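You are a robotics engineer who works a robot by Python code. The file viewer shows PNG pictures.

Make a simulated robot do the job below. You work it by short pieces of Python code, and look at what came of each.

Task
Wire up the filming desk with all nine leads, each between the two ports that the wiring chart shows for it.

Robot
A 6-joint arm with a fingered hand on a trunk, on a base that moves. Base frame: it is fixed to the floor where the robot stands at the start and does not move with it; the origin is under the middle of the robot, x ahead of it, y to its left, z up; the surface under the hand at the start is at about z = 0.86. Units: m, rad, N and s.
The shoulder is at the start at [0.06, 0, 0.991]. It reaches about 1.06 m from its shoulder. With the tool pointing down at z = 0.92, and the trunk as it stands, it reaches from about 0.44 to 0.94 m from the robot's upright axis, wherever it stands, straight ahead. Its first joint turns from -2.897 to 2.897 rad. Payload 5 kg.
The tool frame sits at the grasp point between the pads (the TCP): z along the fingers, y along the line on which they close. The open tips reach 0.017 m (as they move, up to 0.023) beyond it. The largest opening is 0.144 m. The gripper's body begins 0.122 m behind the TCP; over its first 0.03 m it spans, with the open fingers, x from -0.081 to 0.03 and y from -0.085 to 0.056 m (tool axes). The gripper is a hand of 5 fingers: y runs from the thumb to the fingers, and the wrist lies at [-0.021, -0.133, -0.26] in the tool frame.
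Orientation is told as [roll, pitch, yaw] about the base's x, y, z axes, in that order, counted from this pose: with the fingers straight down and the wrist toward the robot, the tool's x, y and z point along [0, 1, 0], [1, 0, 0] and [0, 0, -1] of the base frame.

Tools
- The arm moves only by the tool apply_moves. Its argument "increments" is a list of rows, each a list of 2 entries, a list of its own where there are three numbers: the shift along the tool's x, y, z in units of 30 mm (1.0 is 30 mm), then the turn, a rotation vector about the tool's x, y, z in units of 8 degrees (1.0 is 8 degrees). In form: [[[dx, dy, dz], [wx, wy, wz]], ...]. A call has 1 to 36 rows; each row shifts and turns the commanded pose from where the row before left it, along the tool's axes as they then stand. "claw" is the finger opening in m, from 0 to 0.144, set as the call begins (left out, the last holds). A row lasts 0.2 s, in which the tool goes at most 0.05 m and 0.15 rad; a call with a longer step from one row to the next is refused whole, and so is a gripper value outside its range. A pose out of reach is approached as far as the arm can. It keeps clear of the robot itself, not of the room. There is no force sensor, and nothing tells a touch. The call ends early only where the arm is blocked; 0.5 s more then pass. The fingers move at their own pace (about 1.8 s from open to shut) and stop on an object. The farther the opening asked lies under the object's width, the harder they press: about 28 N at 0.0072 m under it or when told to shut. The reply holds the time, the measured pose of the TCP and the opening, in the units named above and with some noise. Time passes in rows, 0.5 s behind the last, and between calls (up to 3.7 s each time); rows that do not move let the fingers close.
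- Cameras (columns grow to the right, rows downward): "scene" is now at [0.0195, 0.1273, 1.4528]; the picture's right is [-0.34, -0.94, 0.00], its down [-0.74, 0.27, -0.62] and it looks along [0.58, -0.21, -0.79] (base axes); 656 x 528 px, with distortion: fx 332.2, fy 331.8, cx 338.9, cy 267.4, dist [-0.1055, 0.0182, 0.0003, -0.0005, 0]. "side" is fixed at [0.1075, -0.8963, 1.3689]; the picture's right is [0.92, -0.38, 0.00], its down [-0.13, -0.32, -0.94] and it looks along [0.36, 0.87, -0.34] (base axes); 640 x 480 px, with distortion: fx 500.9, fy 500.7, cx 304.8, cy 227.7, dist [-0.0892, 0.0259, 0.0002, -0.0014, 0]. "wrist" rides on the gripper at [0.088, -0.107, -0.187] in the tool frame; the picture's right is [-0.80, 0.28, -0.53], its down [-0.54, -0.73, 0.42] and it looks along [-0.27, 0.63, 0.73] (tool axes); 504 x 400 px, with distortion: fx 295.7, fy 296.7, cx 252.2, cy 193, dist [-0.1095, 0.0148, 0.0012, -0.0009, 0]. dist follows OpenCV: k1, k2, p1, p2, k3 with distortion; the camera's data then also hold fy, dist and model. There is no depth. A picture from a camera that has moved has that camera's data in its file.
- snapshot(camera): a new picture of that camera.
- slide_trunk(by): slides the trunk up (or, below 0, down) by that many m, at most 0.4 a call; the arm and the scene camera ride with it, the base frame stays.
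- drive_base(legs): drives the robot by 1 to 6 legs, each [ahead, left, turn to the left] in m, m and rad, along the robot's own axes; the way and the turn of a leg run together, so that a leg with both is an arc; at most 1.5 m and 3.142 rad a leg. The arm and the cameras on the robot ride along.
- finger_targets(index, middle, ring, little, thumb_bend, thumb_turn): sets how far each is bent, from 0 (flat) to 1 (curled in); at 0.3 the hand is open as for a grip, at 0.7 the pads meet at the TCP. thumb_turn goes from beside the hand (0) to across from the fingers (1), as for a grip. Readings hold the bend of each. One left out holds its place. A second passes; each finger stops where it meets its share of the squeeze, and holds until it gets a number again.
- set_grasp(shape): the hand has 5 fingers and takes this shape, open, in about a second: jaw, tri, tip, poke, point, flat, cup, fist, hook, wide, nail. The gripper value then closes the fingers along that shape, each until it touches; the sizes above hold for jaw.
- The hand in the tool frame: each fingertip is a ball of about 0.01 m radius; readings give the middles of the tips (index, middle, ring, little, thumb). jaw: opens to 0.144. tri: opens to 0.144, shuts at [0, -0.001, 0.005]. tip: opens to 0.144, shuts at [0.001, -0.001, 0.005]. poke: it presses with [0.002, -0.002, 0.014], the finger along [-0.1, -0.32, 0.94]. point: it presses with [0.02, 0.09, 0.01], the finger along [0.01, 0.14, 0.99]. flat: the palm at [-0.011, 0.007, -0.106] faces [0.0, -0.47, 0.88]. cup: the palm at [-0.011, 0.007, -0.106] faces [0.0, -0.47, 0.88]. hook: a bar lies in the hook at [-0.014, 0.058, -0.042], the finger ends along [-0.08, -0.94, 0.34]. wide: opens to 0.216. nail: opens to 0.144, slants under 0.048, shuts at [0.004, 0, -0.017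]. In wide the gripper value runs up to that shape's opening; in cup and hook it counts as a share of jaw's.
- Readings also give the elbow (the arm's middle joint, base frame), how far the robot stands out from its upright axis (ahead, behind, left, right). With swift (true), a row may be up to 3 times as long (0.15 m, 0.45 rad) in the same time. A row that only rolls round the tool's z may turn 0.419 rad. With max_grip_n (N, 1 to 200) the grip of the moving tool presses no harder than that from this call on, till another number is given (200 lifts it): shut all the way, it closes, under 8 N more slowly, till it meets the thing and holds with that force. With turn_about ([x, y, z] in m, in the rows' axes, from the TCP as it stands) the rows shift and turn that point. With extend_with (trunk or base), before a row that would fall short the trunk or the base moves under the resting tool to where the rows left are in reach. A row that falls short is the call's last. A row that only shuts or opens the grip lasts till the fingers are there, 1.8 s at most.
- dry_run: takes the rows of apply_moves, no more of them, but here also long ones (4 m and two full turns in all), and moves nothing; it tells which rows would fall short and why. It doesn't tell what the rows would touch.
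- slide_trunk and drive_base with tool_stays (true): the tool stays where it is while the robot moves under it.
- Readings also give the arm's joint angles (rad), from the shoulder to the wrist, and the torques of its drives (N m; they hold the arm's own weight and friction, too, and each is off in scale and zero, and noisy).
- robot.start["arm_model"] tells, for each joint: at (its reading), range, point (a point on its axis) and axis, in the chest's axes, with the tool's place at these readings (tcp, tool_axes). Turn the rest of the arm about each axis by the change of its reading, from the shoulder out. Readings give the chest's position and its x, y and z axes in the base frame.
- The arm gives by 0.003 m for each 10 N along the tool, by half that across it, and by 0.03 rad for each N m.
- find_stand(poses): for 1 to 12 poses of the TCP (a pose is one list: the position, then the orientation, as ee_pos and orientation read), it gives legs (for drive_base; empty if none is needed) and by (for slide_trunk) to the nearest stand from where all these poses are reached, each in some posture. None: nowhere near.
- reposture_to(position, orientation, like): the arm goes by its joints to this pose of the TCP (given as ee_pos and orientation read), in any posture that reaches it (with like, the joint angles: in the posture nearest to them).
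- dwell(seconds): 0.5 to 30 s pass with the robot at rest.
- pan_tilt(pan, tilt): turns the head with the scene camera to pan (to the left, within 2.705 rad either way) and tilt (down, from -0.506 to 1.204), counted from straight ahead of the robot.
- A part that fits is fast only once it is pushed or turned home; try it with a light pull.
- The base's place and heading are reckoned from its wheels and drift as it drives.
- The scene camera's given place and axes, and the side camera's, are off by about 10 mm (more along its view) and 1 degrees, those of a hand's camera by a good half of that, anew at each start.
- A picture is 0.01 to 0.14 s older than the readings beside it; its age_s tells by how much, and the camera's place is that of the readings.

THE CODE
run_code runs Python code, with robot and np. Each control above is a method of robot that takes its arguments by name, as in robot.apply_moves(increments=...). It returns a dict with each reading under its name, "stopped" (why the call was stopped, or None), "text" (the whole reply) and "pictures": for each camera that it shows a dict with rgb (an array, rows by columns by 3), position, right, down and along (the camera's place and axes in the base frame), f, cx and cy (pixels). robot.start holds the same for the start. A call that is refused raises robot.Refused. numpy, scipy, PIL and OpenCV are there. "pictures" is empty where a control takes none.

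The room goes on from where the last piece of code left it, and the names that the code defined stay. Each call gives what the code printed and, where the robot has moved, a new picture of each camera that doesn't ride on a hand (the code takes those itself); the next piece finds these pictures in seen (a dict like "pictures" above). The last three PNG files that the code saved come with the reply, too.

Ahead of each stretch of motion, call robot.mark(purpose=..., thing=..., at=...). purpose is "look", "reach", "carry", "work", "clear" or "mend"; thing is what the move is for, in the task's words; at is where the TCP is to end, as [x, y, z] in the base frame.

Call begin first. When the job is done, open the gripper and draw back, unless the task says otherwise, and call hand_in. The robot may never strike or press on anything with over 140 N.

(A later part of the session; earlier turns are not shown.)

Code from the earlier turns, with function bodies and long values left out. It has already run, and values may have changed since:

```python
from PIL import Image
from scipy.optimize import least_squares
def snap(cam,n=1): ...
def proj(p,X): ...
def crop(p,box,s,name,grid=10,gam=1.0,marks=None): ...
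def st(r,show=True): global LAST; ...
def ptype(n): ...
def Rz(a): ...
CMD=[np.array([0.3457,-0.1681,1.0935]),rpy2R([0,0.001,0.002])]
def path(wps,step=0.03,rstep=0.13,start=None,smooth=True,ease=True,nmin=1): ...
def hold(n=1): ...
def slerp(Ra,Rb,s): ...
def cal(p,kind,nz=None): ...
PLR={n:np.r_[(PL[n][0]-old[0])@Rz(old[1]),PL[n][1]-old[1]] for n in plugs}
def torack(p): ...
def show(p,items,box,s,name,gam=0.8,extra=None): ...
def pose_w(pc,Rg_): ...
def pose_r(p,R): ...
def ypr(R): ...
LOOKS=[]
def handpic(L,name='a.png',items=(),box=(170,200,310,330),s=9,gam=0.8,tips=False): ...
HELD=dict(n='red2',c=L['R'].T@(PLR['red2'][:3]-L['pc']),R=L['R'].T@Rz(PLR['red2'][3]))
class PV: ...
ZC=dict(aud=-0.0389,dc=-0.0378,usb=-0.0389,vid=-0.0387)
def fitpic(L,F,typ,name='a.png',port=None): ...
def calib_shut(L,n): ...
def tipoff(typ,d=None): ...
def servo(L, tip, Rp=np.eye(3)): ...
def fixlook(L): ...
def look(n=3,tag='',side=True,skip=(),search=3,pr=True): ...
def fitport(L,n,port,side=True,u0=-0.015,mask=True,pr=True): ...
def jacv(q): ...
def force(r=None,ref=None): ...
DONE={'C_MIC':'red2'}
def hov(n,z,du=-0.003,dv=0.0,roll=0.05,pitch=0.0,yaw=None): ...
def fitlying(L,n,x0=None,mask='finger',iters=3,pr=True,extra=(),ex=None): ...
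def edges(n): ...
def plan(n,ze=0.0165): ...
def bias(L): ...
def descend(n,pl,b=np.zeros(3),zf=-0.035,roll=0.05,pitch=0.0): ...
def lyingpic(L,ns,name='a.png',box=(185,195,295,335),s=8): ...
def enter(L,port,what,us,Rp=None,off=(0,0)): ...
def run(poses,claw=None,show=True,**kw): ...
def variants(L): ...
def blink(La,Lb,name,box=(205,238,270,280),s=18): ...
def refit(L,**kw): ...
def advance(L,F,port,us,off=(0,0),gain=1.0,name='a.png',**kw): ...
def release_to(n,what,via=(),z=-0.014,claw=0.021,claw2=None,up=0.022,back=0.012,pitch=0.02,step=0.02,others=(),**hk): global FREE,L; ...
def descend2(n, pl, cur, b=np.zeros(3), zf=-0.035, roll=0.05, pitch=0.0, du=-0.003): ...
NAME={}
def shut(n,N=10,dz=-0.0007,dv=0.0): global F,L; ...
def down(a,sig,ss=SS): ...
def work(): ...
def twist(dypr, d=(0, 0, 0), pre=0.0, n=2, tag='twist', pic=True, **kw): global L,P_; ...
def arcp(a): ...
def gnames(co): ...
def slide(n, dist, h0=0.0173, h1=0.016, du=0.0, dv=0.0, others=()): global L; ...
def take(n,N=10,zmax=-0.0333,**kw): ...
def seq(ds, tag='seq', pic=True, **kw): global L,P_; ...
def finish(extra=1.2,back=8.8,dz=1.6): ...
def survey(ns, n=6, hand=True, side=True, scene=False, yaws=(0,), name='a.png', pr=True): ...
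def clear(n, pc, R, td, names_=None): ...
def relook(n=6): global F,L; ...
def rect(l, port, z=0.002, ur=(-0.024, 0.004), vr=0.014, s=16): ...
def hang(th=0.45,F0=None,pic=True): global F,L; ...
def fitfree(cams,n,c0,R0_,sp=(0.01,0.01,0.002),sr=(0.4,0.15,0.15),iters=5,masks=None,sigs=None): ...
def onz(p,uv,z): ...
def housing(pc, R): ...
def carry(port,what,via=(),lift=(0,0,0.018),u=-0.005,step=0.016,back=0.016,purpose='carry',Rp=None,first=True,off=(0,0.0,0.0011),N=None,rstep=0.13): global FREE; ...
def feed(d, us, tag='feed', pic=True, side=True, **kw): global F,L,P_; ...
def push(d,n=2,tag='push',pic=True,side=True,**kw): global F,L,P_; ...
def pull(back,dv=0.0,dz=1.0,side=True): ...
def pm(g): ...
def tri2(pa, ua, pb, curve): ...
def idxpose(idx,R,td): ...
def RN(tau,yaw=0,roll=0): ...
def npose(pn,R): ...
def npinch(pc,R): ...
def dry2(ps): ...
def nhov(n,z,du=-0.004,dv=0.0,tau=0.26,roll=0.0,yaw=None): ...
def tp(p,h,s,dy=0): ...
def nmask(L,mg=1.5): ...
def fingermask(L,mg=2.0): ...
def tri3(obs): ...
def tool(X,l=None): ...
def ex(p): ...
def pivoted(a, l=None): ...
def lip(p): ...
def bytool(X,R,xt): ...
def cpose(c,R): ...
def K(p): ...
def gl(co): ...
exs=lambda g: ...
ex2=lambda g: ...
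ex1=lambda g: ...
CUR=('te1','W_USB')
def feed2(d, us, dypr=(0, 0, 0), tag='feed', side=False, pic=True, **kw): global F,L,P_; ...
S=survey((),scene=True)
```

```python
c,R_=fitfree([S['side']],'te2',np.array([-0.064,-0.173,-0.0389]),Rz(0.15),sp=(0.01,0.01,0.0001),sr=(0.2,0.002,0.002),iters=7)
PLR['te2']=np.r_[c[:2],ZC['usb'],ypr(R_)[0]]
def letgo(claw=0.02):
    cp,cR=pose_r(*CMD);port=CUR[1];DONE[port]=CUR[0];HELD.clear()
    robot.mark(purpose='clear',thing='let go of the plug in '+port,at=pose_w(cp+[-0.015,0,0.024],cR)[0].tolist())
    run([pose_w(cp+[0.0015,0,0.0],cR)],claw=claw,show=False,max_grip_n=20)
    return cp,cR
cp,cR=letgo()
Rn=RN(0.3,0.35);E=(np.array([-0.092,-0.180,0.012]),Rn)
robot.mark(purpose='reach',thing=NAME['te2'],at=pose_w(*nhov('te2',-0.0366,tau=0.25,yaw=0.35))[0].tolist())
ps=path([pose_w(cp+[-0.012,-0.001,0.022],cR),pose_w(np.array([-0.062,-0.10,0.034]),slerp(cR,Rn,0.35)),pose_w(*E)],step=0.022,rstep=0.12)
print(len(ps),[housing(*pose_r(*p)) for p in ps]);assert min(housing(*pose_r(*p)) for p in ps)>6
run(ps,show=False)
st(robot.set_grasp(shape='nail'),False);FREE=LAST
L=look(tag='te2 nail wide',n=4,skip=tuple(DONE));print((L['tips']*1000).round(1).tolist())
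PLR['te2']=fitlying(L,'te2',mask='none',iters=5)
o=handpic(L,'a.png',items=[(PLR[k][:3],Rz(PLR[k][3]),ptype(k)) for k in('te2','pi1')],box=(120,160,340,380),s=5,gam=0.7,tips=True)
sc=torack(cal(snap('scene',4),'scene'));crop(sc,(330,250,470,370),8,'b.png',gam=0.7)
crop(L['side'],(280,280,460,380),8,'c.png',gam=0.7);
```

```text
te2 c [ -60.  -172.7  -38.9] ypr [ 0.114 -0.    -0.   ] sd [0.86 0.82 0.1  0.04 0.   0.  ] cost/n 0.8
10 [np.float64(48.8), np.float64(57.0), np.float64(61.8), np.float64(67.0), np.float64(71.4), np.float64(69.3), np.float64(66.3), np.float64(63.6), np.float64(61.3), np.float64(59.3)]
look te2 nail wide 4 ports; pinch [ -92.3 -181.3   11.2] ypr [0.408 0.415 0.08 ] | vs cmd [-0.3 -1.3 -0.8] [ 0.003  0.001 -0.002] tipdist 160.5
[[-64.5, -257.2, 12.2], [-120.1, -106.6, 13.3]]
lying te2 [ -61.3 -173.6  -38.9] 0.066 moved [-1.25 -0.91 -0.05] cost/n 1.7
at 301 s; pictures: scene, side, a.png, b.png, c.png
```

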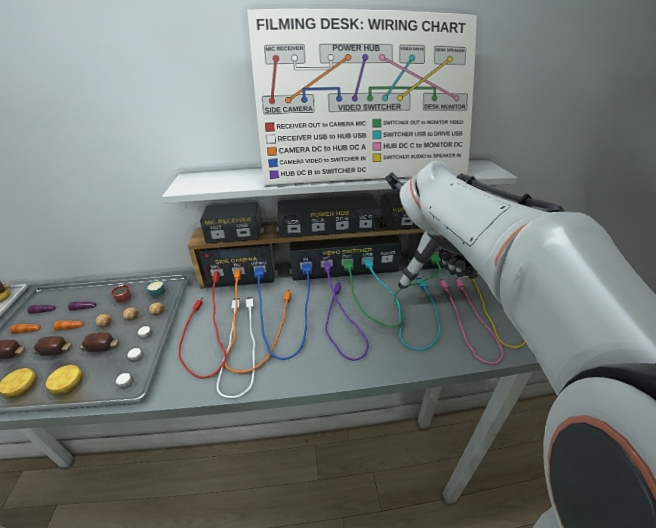

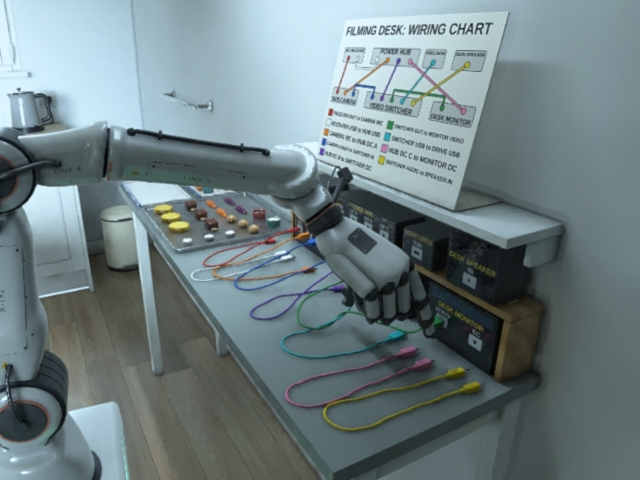

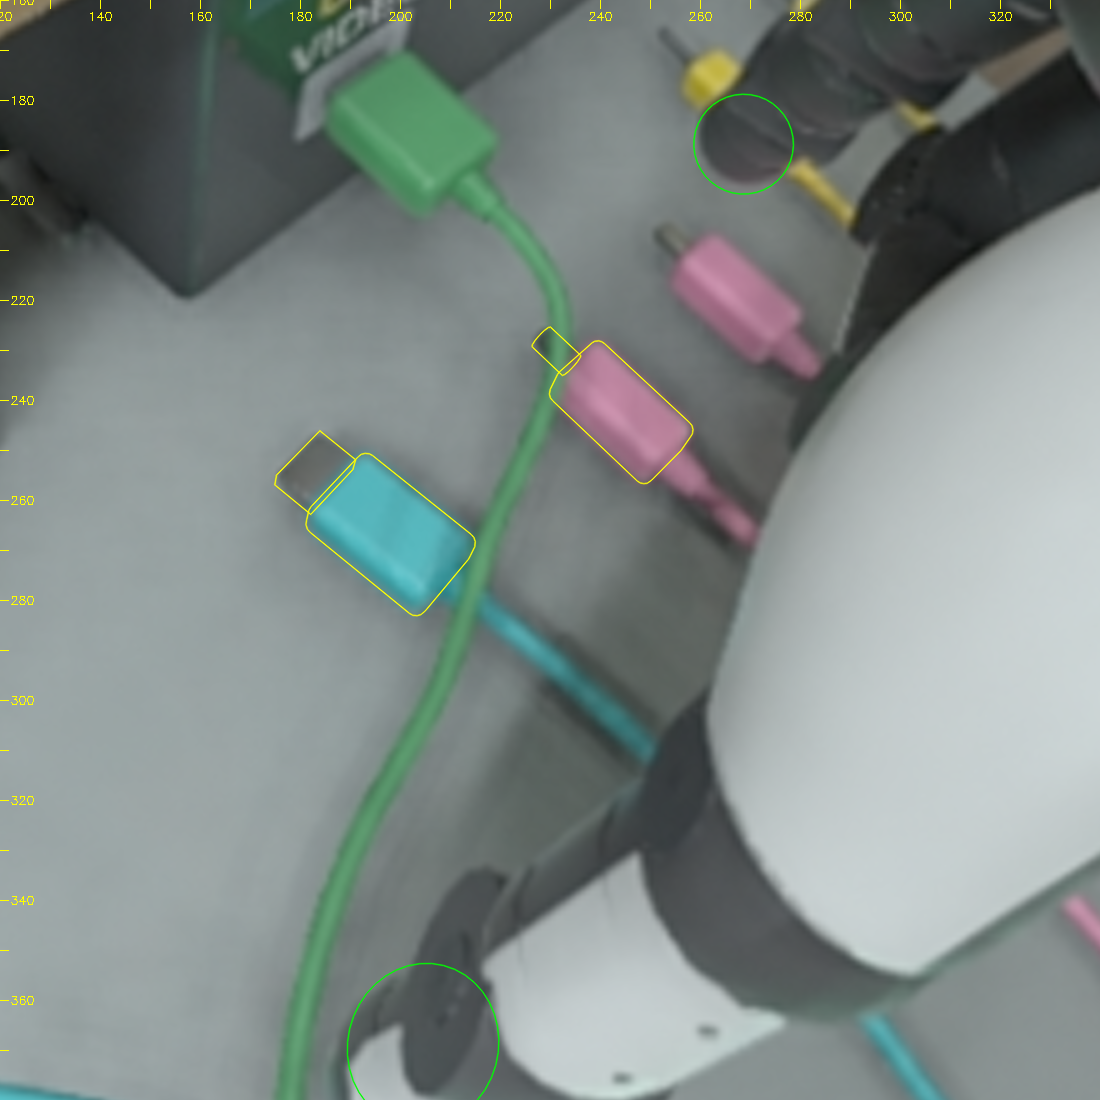

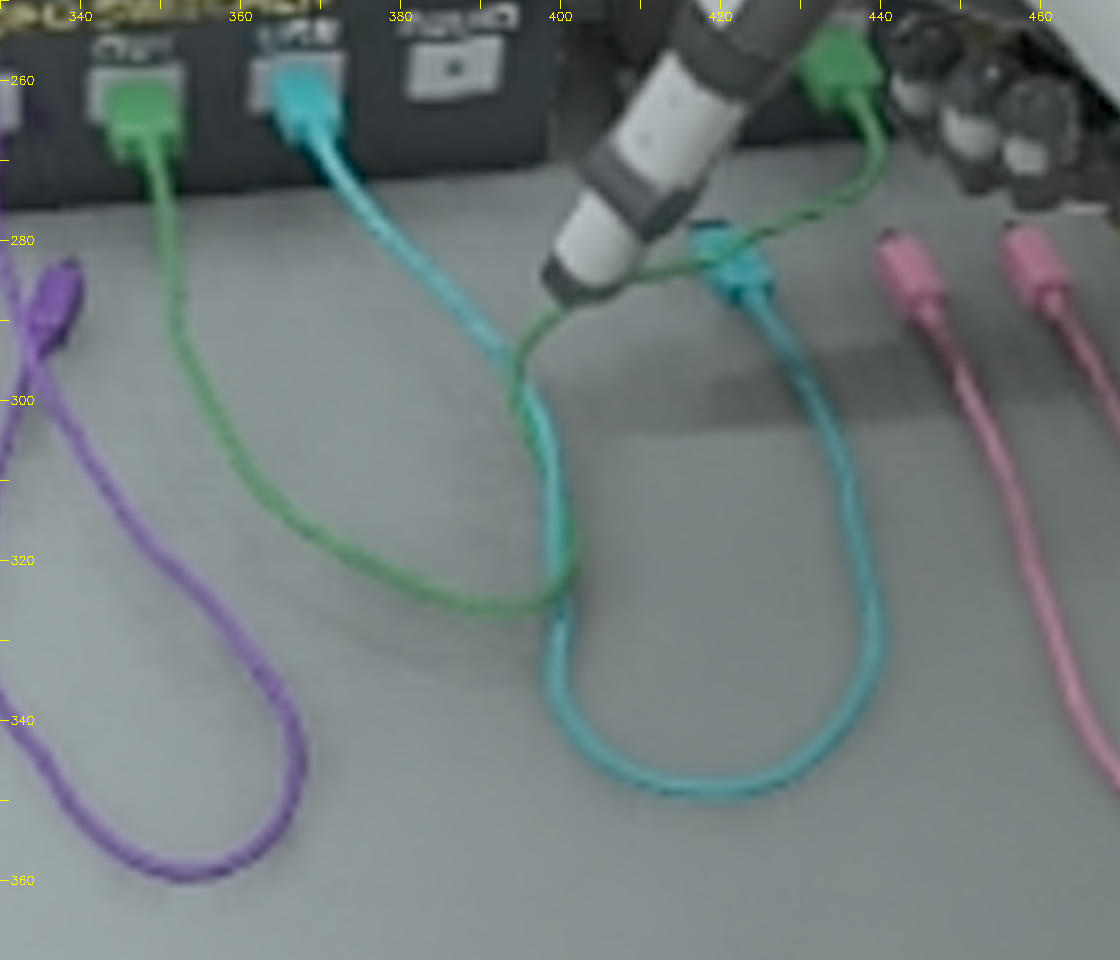

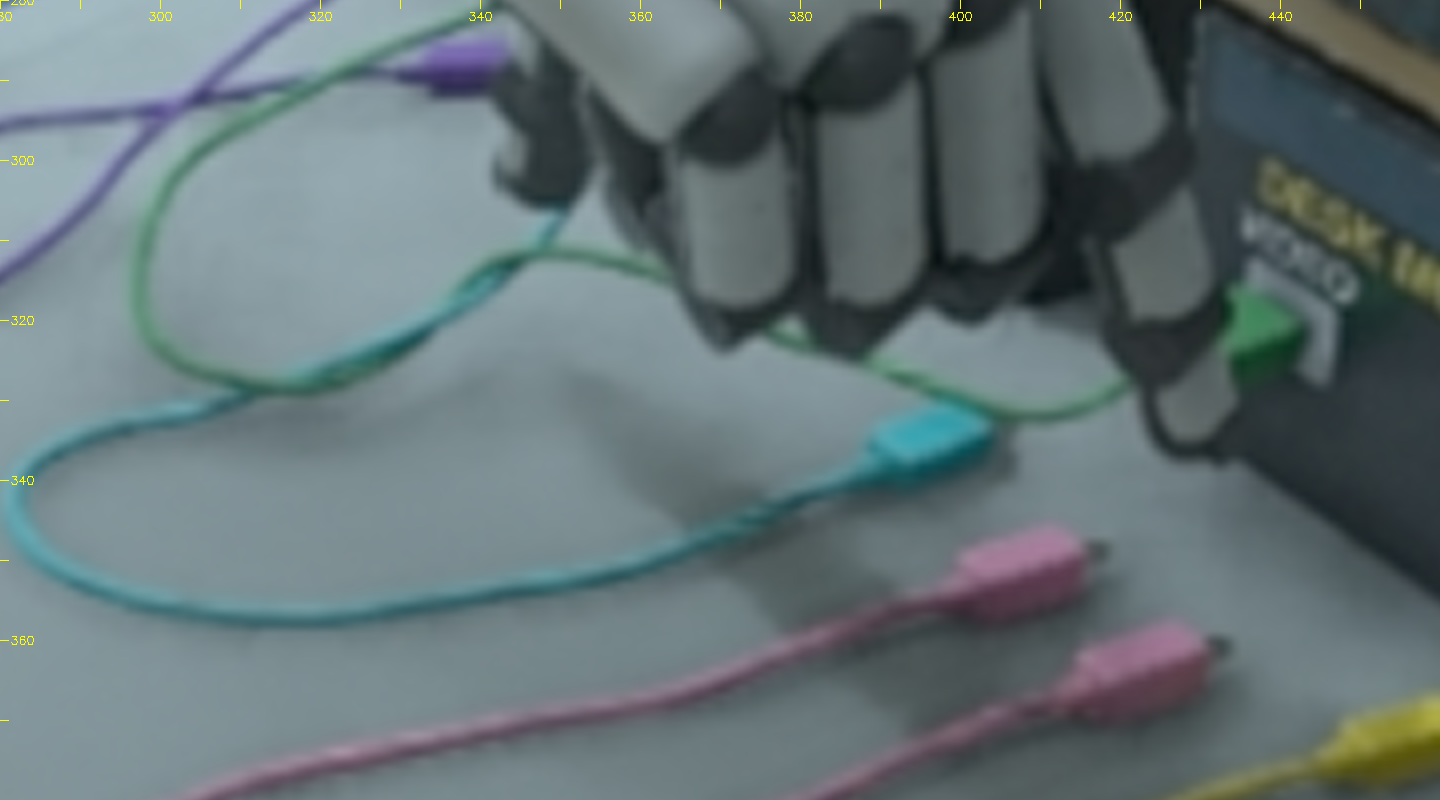

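```python
curve=np.array([(340,313),(348,311.3),(356,312.5),(364,315),(376,321.5),(388,326),(398,330),(406,331.8),(412,331.7),(418,330),(424,327),(428,325)],float)
for uv in((222,204),(229,213),(232,225),(229,241),(222,259),(214,280),(208,297),(194,322),(184,350),(179,375)): print(uv,tri2(L['cam'],uv,L['side'],curve))
for y in(0.15,0.25,0.3,0.35,0.4):
  print(y,[[housing(*nhov('te2',z,du=-0.003,tau=tau,yaw=y)) for z in(-0.0366,-0.018)] for tau in(0.23,0.27,0.31)])
print([ (np.array(t)*1000).round(0) for t in L['r']['fingertips']])
```

```text
(222, 204) (array([ -41., -220.,   -3.]), np.float64(0.1))
(229, 213) (array([ -52., -219.,   -5.]), np.float64(0.2))
(232, 225) (array([ -61., -213.,   -9.]), np.float64(0.1))
(229, 241) (array([ -69., -200.,  -12.]), np.float64(0.2))
(222, 259) (array([ -76., -184.,  -14.]), np.float64(0.1))
(214, 280) (array([ -83., -165.,  -13.]), np.float64(0.1))
(208, 297) (array([ -89., -151.,  -14.]), np.float64(0.2))
(194, 322) (array([ -94., -129.,  -13.]), np.float64(0.2))
(184, 350) (array([-102., -110.,  -12.]), np.float64(0.1))
(179, 375) (array([-111.,  -96.,  -14.]), np.float64(0.1))
0.15 [[np.float64(11.4), np.float64(-7.2)], [np.float64(11.2), np.float64(-1.9)], [np.float64(14.6), np.float64(6.5)]]
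0.25 [[np.float64(14.6), np.float64(2.9)], [np.float64(18.5), np.float64(10.9)], [np.float64(24.4), np.float64(18.9)]]
0.3 [[np.float64(18.4), np.float64(9.4)], [np.float64(23.5), np.float64(17.2)], [np.float64(30.0), np.float64(24.9)]]
0.35 [[np.float64(23.2), np.float64(15.9)], [np.float64(29.0), np.float64(23.4)], [np.float64(35.7), np.float64(30.7)]]
0.4 [[np.float64(28.5), np.float64(22.2)], [np.float64(34.6), np.float64(29.3)], [np.float64(41.5), np.float64(36.4)]]
[array([ 0., 80.,  4.]), array([-12.,  -5., -67.]), array([-35., -10., -79.]), array([-50., -12., -88.]), array([  0., -81.,   3.])]
at 301 s; pictures: none, as the robot has not moved
```

```python
lk=lambda t,i=-1:[l for l in LOOKS if l['tag']==t][i]
ims=[]
for t in('te1 nail hover','te1 nail shut','te1 over te2','te1 let go','te2 nail wide','te1 tip open'):
    l=lk(t);c0=proj(l['side'],l['pc']+l['R']@[-0.03,-0.035,0.025])[0].round()
    ims.append(crop(l['side'],(c0[0]-35,c0[1]-22,c0[0]+35,c0[1]+22),11,None,grid=5,gam=0.55));print(t,c0,(l['pc']*1000).round(1),ypr(l['R']).round(3),(np.array(l['r']['fingertips'])*1000).round(0).tolist())
Image.fromarray(np.vstack([np.hstack(ims[i:i+2]) for i in(0,2,4)])).save('a.png')
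```

```text
te1 nail hover [394. 311.] [ -49.4 -101.3  -41.7] [0.587 0.487 0.092] [[5.0, 24.0, -16.0], [-13.0, -5.0, -67.0], [-35.0, -10.0, -78.0], [-52.0, -12.0, -87.0], [3.0, -25.0, -17.0]]
te1 nail shut [394. 318.] [ -47.4 -100.4  -58.8] [0.583 0.481 0.087] [[5.0, 16.0, -15.0], [-13.0, -5.0, -67.0], [-35.0, -10.0, -78.0], [-52.0, -12.0, -87.0], [3.0, -19.0, -17.0]]
te1 over te2 [402. 334.] [ -70.1 -163.6  -46.5] [0.291 0.483 0.097] [[5.0, 16.0, -17.0], [-12.0, -6.0, -77.0], [-36.0, -8.0, -88.0], [-52.0, -10.0, -95.0], [3.0, -19.0, -17.0]]
te1 let go [401. 336.] [ -71.  -163.3  -50.6] [0.285 0.481 0.096] [[2.0, 24.0, -16.0], [-12.0, -6.0, -68.0], [-36.0, -10.0, -79.0], [-52.0, -12.0, -88.0], [3.0, -25.0, -19.0]]
te2 nail wide [402. 312.] [ -92.3 -181.3   11.2] [0.408 0.415 0.08 ] [[0.0, 80.0, 4.0], [-12.0, -5.0, -67.0], [-35.0, -10.0, -79.0], [-50.0, -12.0, -88.0], [0.0, -81.0, 3.0]]
te1 tip open [393. 332.] [ -67.  -169.8  -27. ] [0.002 0.001 0.019] [[0.0, 24.0, 5.0], [-12.0, -4.0, -67.0], [-35.0, -10.0, -79.0], [-52.0, -12.0, -88.0], [0.0, -26.0, 4.0]]
at 301 s; pictures: a.png
```

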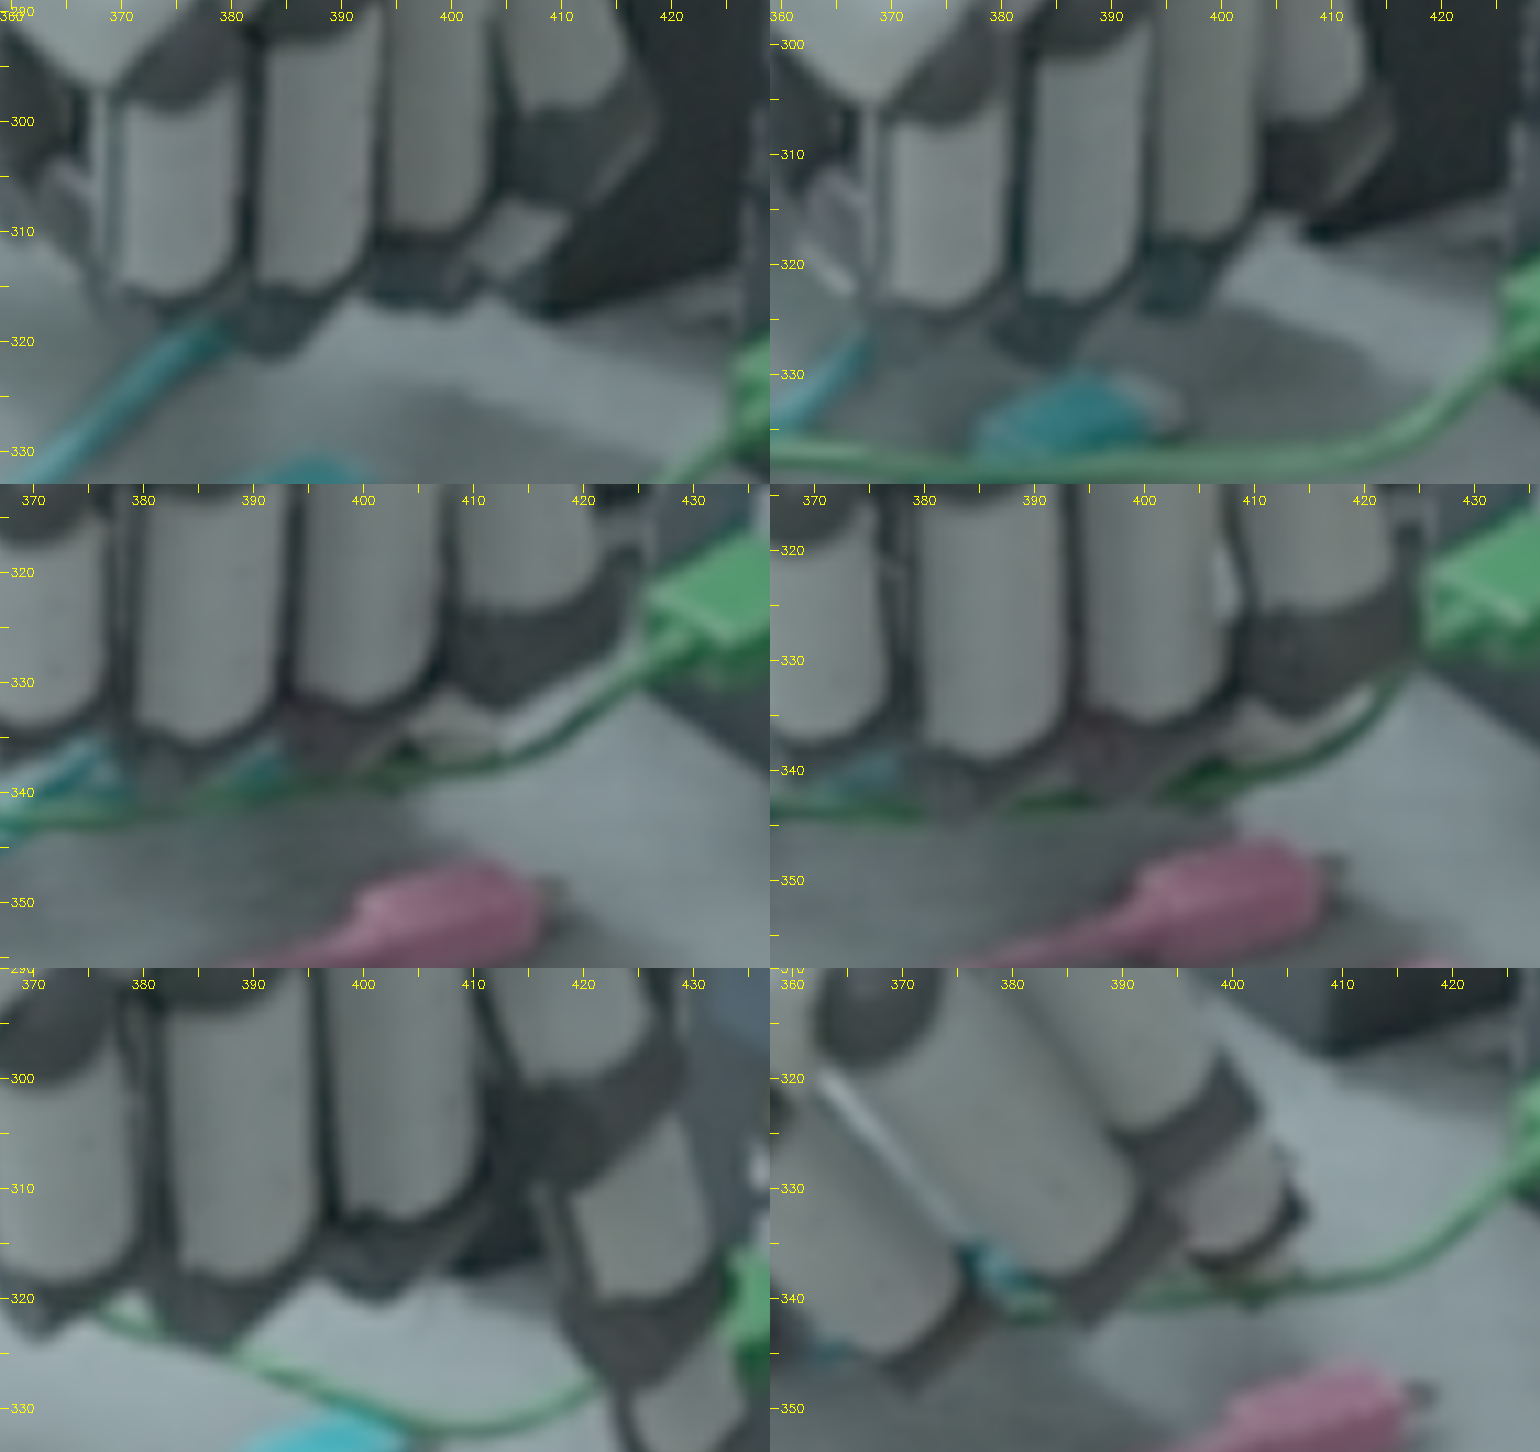

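```python
KN={}
for nm,ob in(('middle',{'te1 nail hover':(395.5,317.3),'te1 nail shut':(395.5,324.8),'te1 let go':(397.5,343),'te2 nail wide':(401.5,320.2),'te1 tip open':(387,342.8)}),('ring',{'te1 nail hover':(383.3,321.6),'te1 nail shut':(383.5,329),'te1 let go':(383.7,345.2),'te2 nail wide':(387,324.3),'te1 tip open':(369.5,349)})):
    f_=lambda x:np.concatenate([proj(lk(t)['side'],lk(t)['pc']+lk(t)['R']@x-[0,0,0.004])[0]-uv for t,uv in ob.items()])
    s_=least_squares(f_,np.array([-0.026,-0.033,0.004]),x_scale=0.001);KN[nm]=s_.x;print(nm,(s_.x*1000).round(1),s_.fun.round(1))
for y in(0.2,0.3):
  for tau in(0.23,0.27,0.31):
    p_,R_=nhov('te2',-0.0362,du=-0.004,dv=0.002,tau=tau,yaw=y);print(y,tau,{k:((p_+R_@v-[0,0,0.004])*1000).round(0).tolist() for k,v in KN.items()})
```

```text
middle [-49.2 -44.6  19.2] [-0.  -0.1 -0.3  0.1  0.8 -0.1 -0.2  0.3 -0.3 -0.1]
ring [-74.4 -32.9   7.9] [ 0.8 -0.5  0.4  0.  -0.8 -0.1 -0.8  0.4  0.6 -0.1]
0.2 0.23 {'middle': [-87.0, -227.0, -26.0], 'ring': [-116.0, -222.0, -24.0]}
0.2 0.27 {'middle': [-87.0, -227.0, -28.0], 'ring': [-117.0, -222.0, -26.0]}
0.2 0.31 {'middle': [-88.0, -227.0, -29.0], 'ring': [-117.0, -222.0, -29.0]}
0.3 0.23 {'middle': [-81.0, -229.0, -26.0], 'ring': [-111.0, -227.0, -24.0]}
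0.3 0.27 {'middle': [-82.0, -229.0, -28.0], 'ring': [-112.0, -227.0, -26.0]}
0.3 0.31 {'middle': [-82.0, -229.0, -29.0], 'ring': [-112.0, -227.0, -29.0]}
at 301 s; pictures: none, as the robot has not moved
```

```python
yw=0.22;ta=0.27
def np_(u,v,z,y=yw,t=ta): return npose(np.array([u,v,z])/1000,RN(t,y))
tg=PLR['te2'][:3]+Rz(PLR['te2'][3])@[-0.004,0.0018,0];print(tg*1000)
W1=np_(-102,-175,22);ps=path([pose_w(*W1)],step=0.02,nmin=5)
ps+=path([pose_w(*np_(-103,-175,-10)),pose_w(*np_(-99,-174.5,-28)),pose_w(*np_(tg[0]*1000,tg[1]*1000,-29))],step=0.013,start=ps[-1])
print(len(ps),[housing(*pose_r(*p)) for p in ps]);assert min(housing(*pose_r(*p)) for p in ps)>4
run(ps,claw=0.028,max_grip_n=20,show=False);FREE=LAST
L=look(tag='te2 nail hover',n=4,skip=tuple(DONE));print(force(),(L['tips']*1000).round(1).tolist(),LAST['gripper_width'])
PLR['te2']=fitlying(L,'te2',iters=5)
print('tips in plug frame',(((L['tips']-PLR['te2'][:3])@Rz(PLR['te2'][3]))*1000).round(1).tolist())
o=handpic(L,'a.png',items=[(PLR[k][:3],Rz(PLR[k][3]),ptype(k)) for k in('te2','pi1')],box=(170,160,340,340),s=6,gam=0.7,tips=True)
show(L['side'],[(PLR[k][:3],Rz(PLR[k][3]),ptype(k)) for k in('pi1','pi2')],(340,300,450,370),13,'b.png',0.6);
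```

```text
[ -65.3979 -172.0944  -38.9   ]
13 [np.float64(56.6), np.float64(53.1), np.float64(49.1), np.float64(45.7), np.float64(43.2), np.float64(43.3), np.float64(43.6), np.float64(44.5), np.float64(43.7), np.float64(38.5), np.float64(27.7), np.float64(18.8), np.float64(11.7)]
look te2 nail hover 1 ports; pinch [ -62.4 -174.2  -52. ] ypr [0.277 0.444 0.081] | vs cmd [-0.3 -1.8 -0.5] [ 0.001  0.    -0.002] tipdist 49.4
[0. 0. 0.] [[-59.5, -199.4, -31.3], [-70.5, -151.3, -28.0]] 0.0286
lying te2 [ -57.1 -175.5  -38.9] 0.079 moved [ 4.15 -1.86  0.01] cost/n 3.4
tips in plug frame [[-4.3, -23.6, 7.6], [-11.5, 25.1, 10.9]]
at 306 s; pictures: scene, side, a.png, b.png
```

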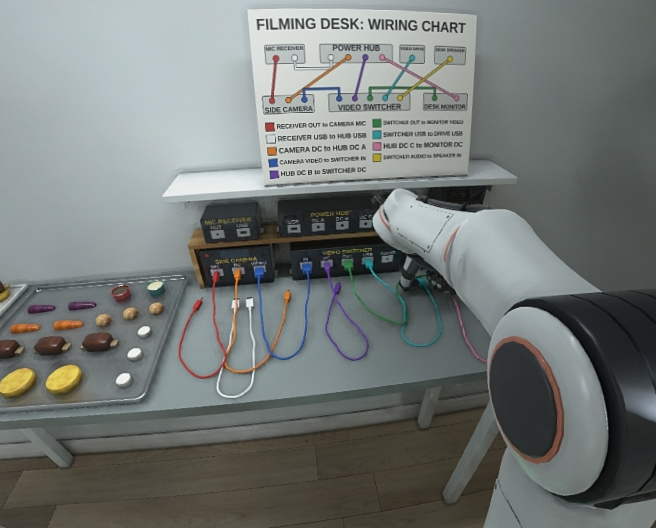

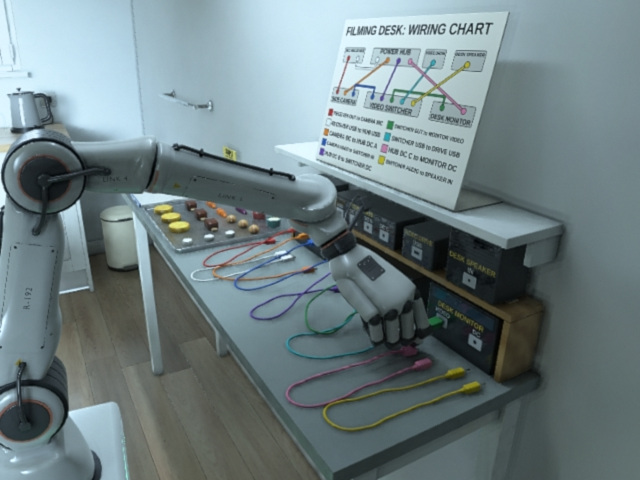

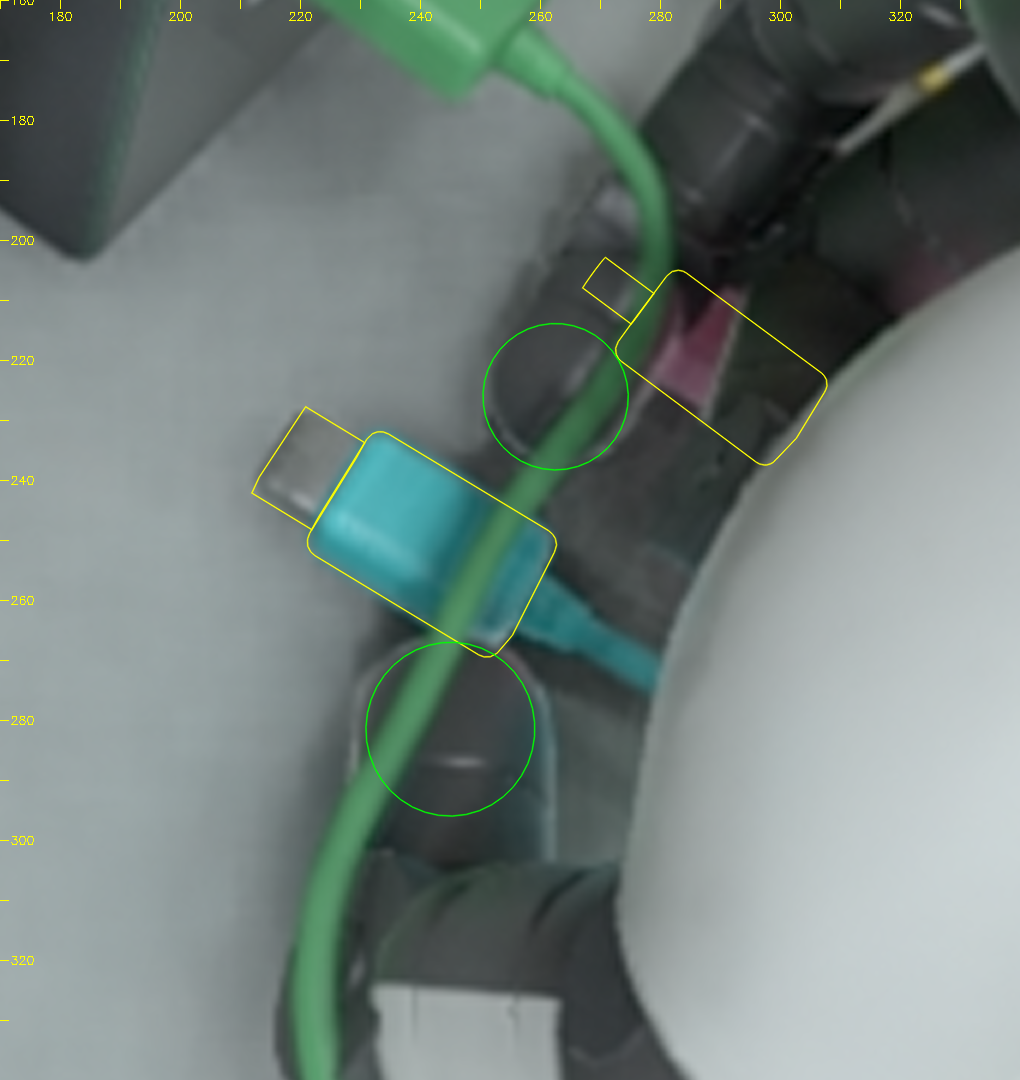

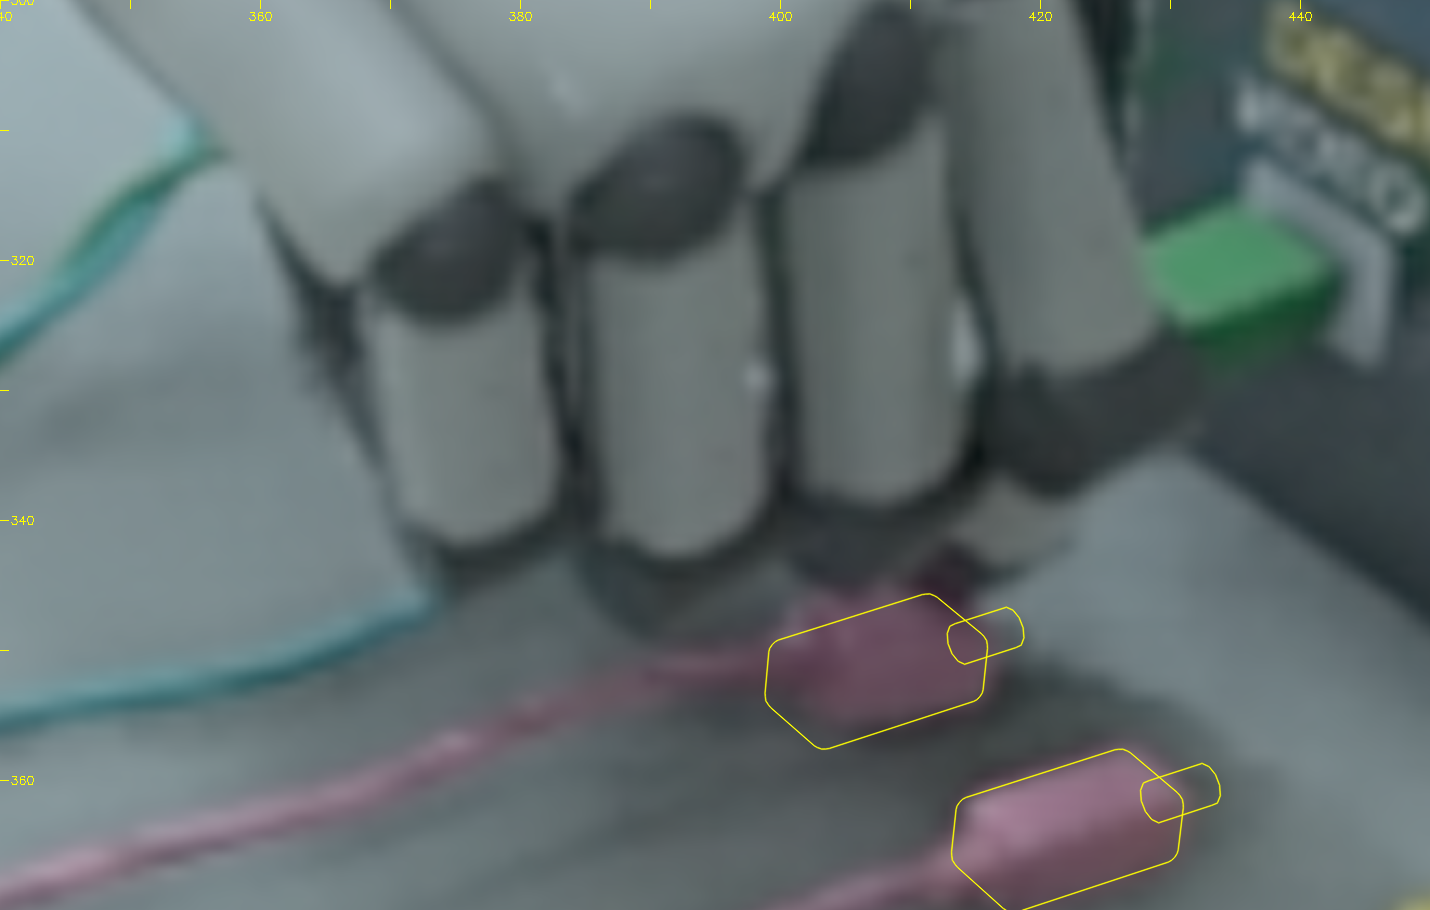

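```python
W=[np_(-63.5,-165,-28.6),np_(-62.3,-156,-29.2),np_(-62.0,-156.5,-33),np_(-62.0,-157,-36.6)]
robot.mark(purpose='reach',thing=NAME['te2']+' (ease it off its neighbour)',at=pose_w(*W[-1])[0].tolist())
ps=path([pose_w(*w) for w in W],step=0.005);print(len(ps),[housing(*pose_r(*p)) for p in ps]);assert min(housing(*pose_r(*p)) for p in ps)>4
run(ps,show=False)
L=look(tag='te2 nail open',n=4,skip=tuple(DONE));print(force(),(L['tips']*1000).round(1).tolist(),LAST['gripper_width'])
PLR['te2']=fitlying(L,'te2',x0=np.array([-0.058,-0.163,-0.0389,0.22]),iters=6)
print('tips in plug frame',(((L['tips']-PLR['te2'][:3])@Rz(PLR['te2'][3]))*1000).round(1).tolist())
o=handpic(L,'a.png',items=[(PLR[k][:3],Rz(PLR[k][3]),ptype(k)) for k in('te2','pi1')],box=(180,170,330,320),s=7,gam=0.7,tips=True)
show(L['side'],[(PLR[k][:3],Rz(PLR[k][3]),ptype(k)) for k in('pi1','pi2')],(340,300,450,370),13,'b.png',0.6);
```

```text
6 [np.float64(10.9), np.float64(10.0), np.float64(9.6), np.float64(9.8), np.float64(12.0), np.float64(14.5)]
look te2 nail open 2 ports; pinch [ -59.  -159.1  -58.1] ypr [0.279 0.439 0.086] | vs cmd [-0.3 -1.8  1. ] [ 0.002 -0.003  0.003] tipdist 49.5
[-0.8  0.9 -0.6] [[-56.5, -184.5, -38.0], [-67.2, -136.4, -34.1]] 0.0274
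lying te2 [ -55.7 -163.6  -38.9] 0.129 moved [ 2.31 -0.55 -0.09] cost/n 5.2
tips in plug frame [[-3.5, -20.7, 0.9], [-7.9, 28.4, 4.8]]
at 307 s; pictures: scene, side, a.png, b.png
```

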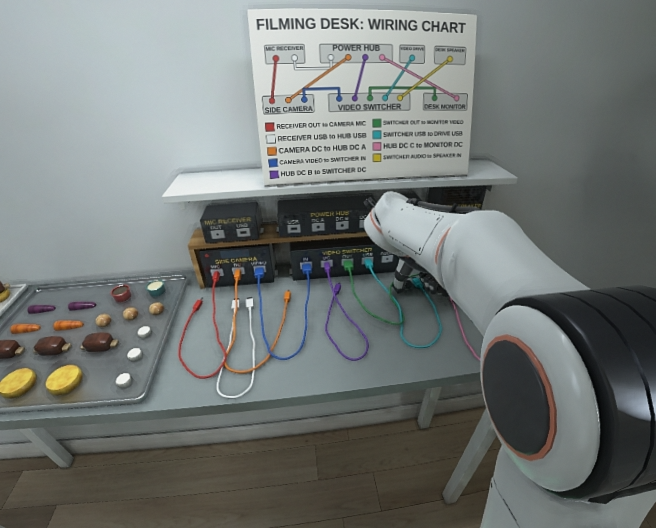

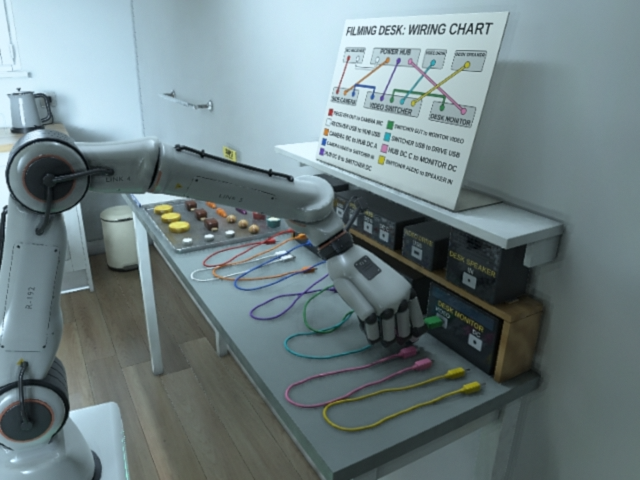

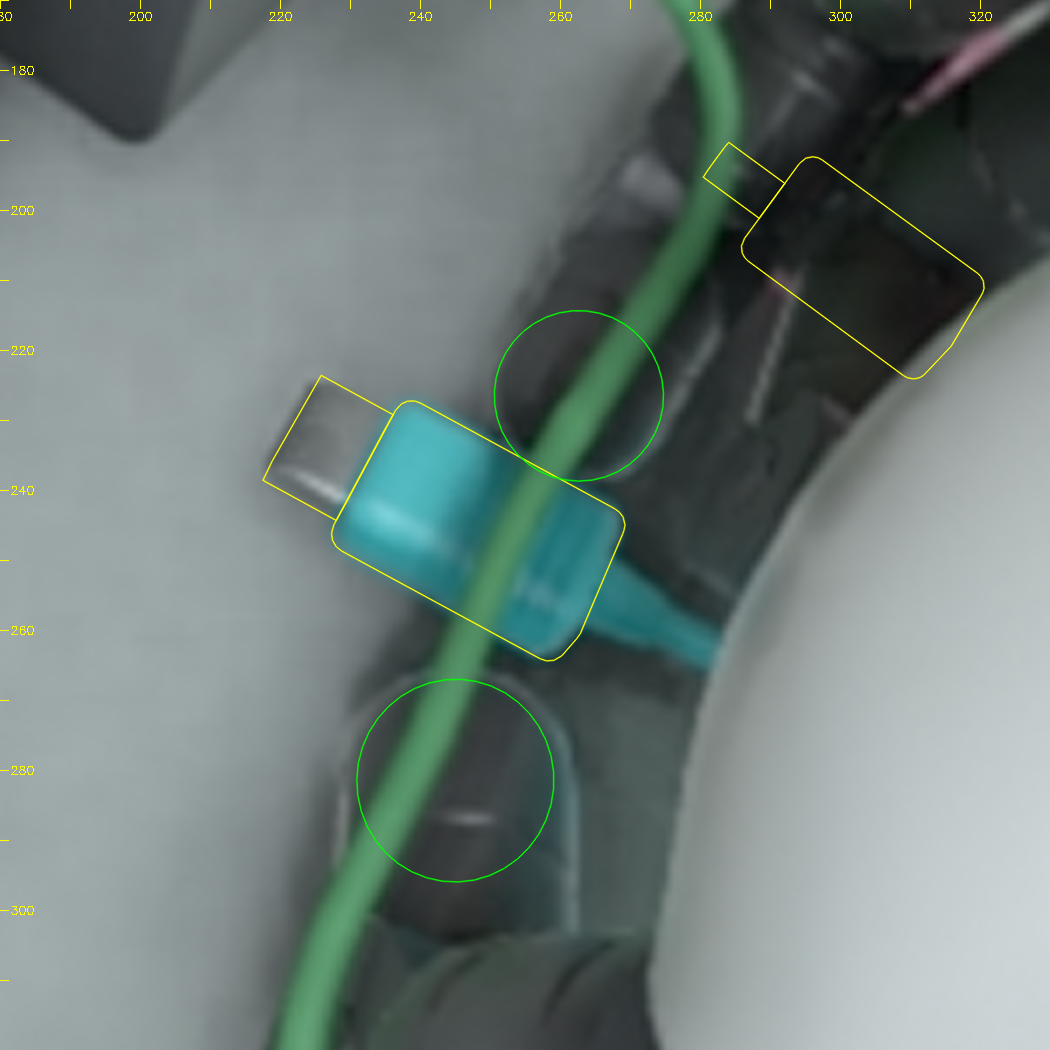

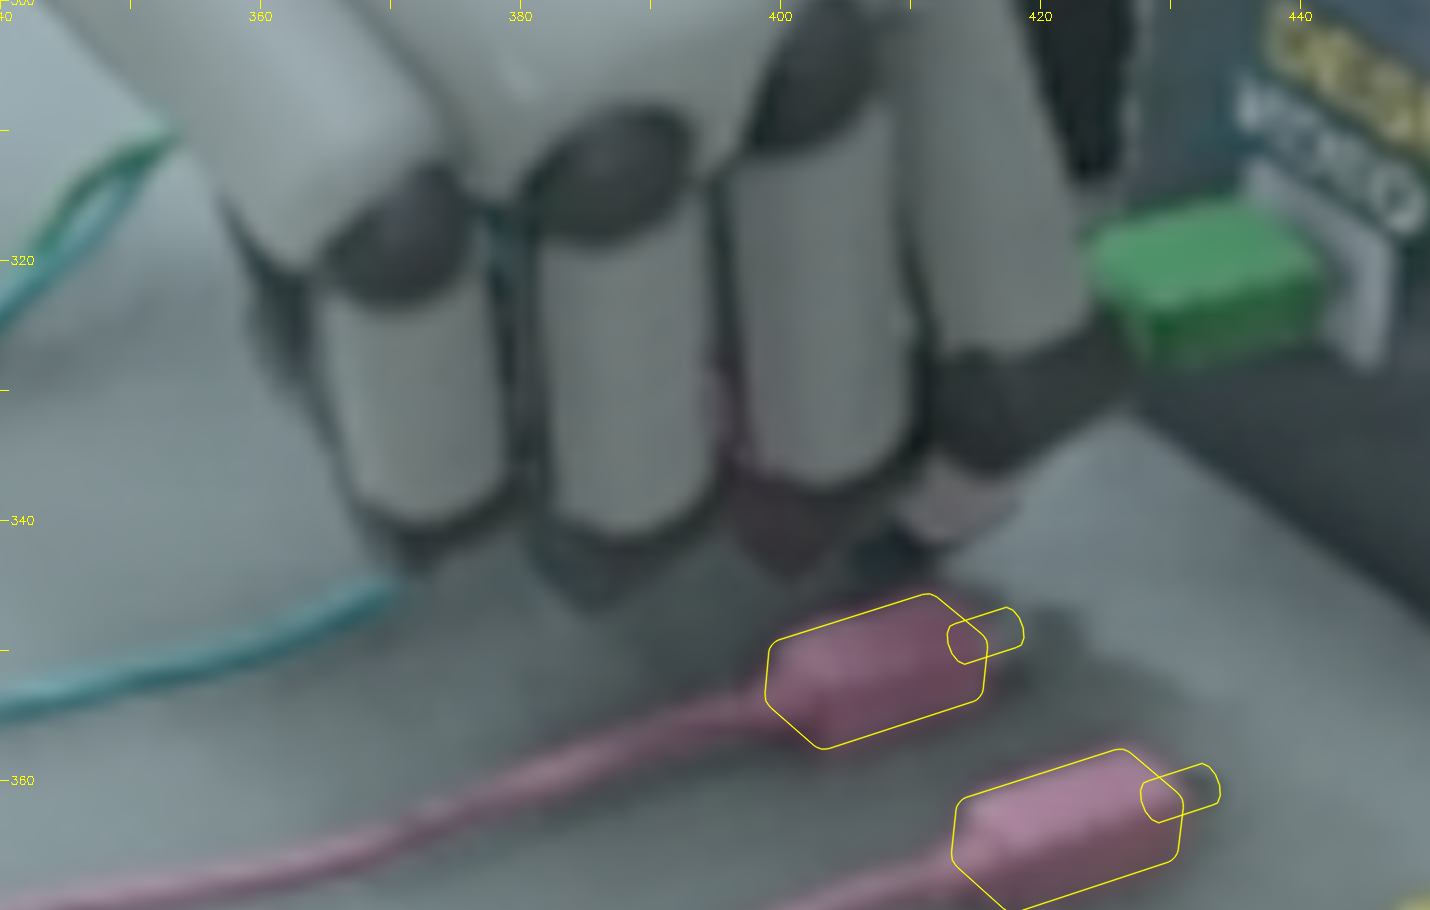

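```python
cp,cR=pose_r(*CMD)
run([pose_w(cp+[0.002,0,-0.0005],cR)],show=False)
run(hold(2),claw=0.0,max_grip_n=6,show=False)
L=look(tag='te2 nail shut',n=4,skip=tuple(DONE));print(force(),(L['tips']*1000).round(1).tolist(),LAST['gripper_width'])
PLR['te2']=fitlying(L,'te2',x0=PLR['te2']+[0,0.005,0,0.06],iters=5)
F=calib_shut(L,'te2')
print('tips in plug frame',(((L['tips']-F['c'])@F['R'])*1000).round(1).tolist())
o=handpic(L,'a.png',items=[(F['c'],F['R'],'usb')],box=(195,195,315,315),s=9,gam=0.7,tips=True)
```

```text
look te2 nail shut 0 ports; pinch [ -56.4 -159.4  -56.8] ypr [0.28  0.441 0.086] | vs cmd [ 0.4 -2.1  2.8] [ 0.002 -0.002  0.003] tipdist 36.1
[-1.7  1.7 -2.2] [[-54.0, -177.4, -35.4], [-63.2, -142.5, -34.1]] 0.0153
lying te2 [ -54.  -159.1  -38.9] 0.181 moved [ 1.65 -0.52 -0.01] cost/n 5.0
fit c [ -54.2 -159.1  -38.9] ypr [0.182 0.    0.001] TIP [ -31.4 -154.9  -38.9] d [-0.2 -0.   0. ] [0.001 0.    0.001] [0.9 0.1 0. ] cost 140.9 sd [0.16 0.16 0.05 0.01 0.   0.03]
in hand [-5.7  1.2 17.1] [-0.068 -0.446 -0.048]
tips in plug frame [[-3.1, -18.1, 3.5], [-5.8, 18.0, 4.8]]
at 309 s; pictures: scene, side, a.png
```

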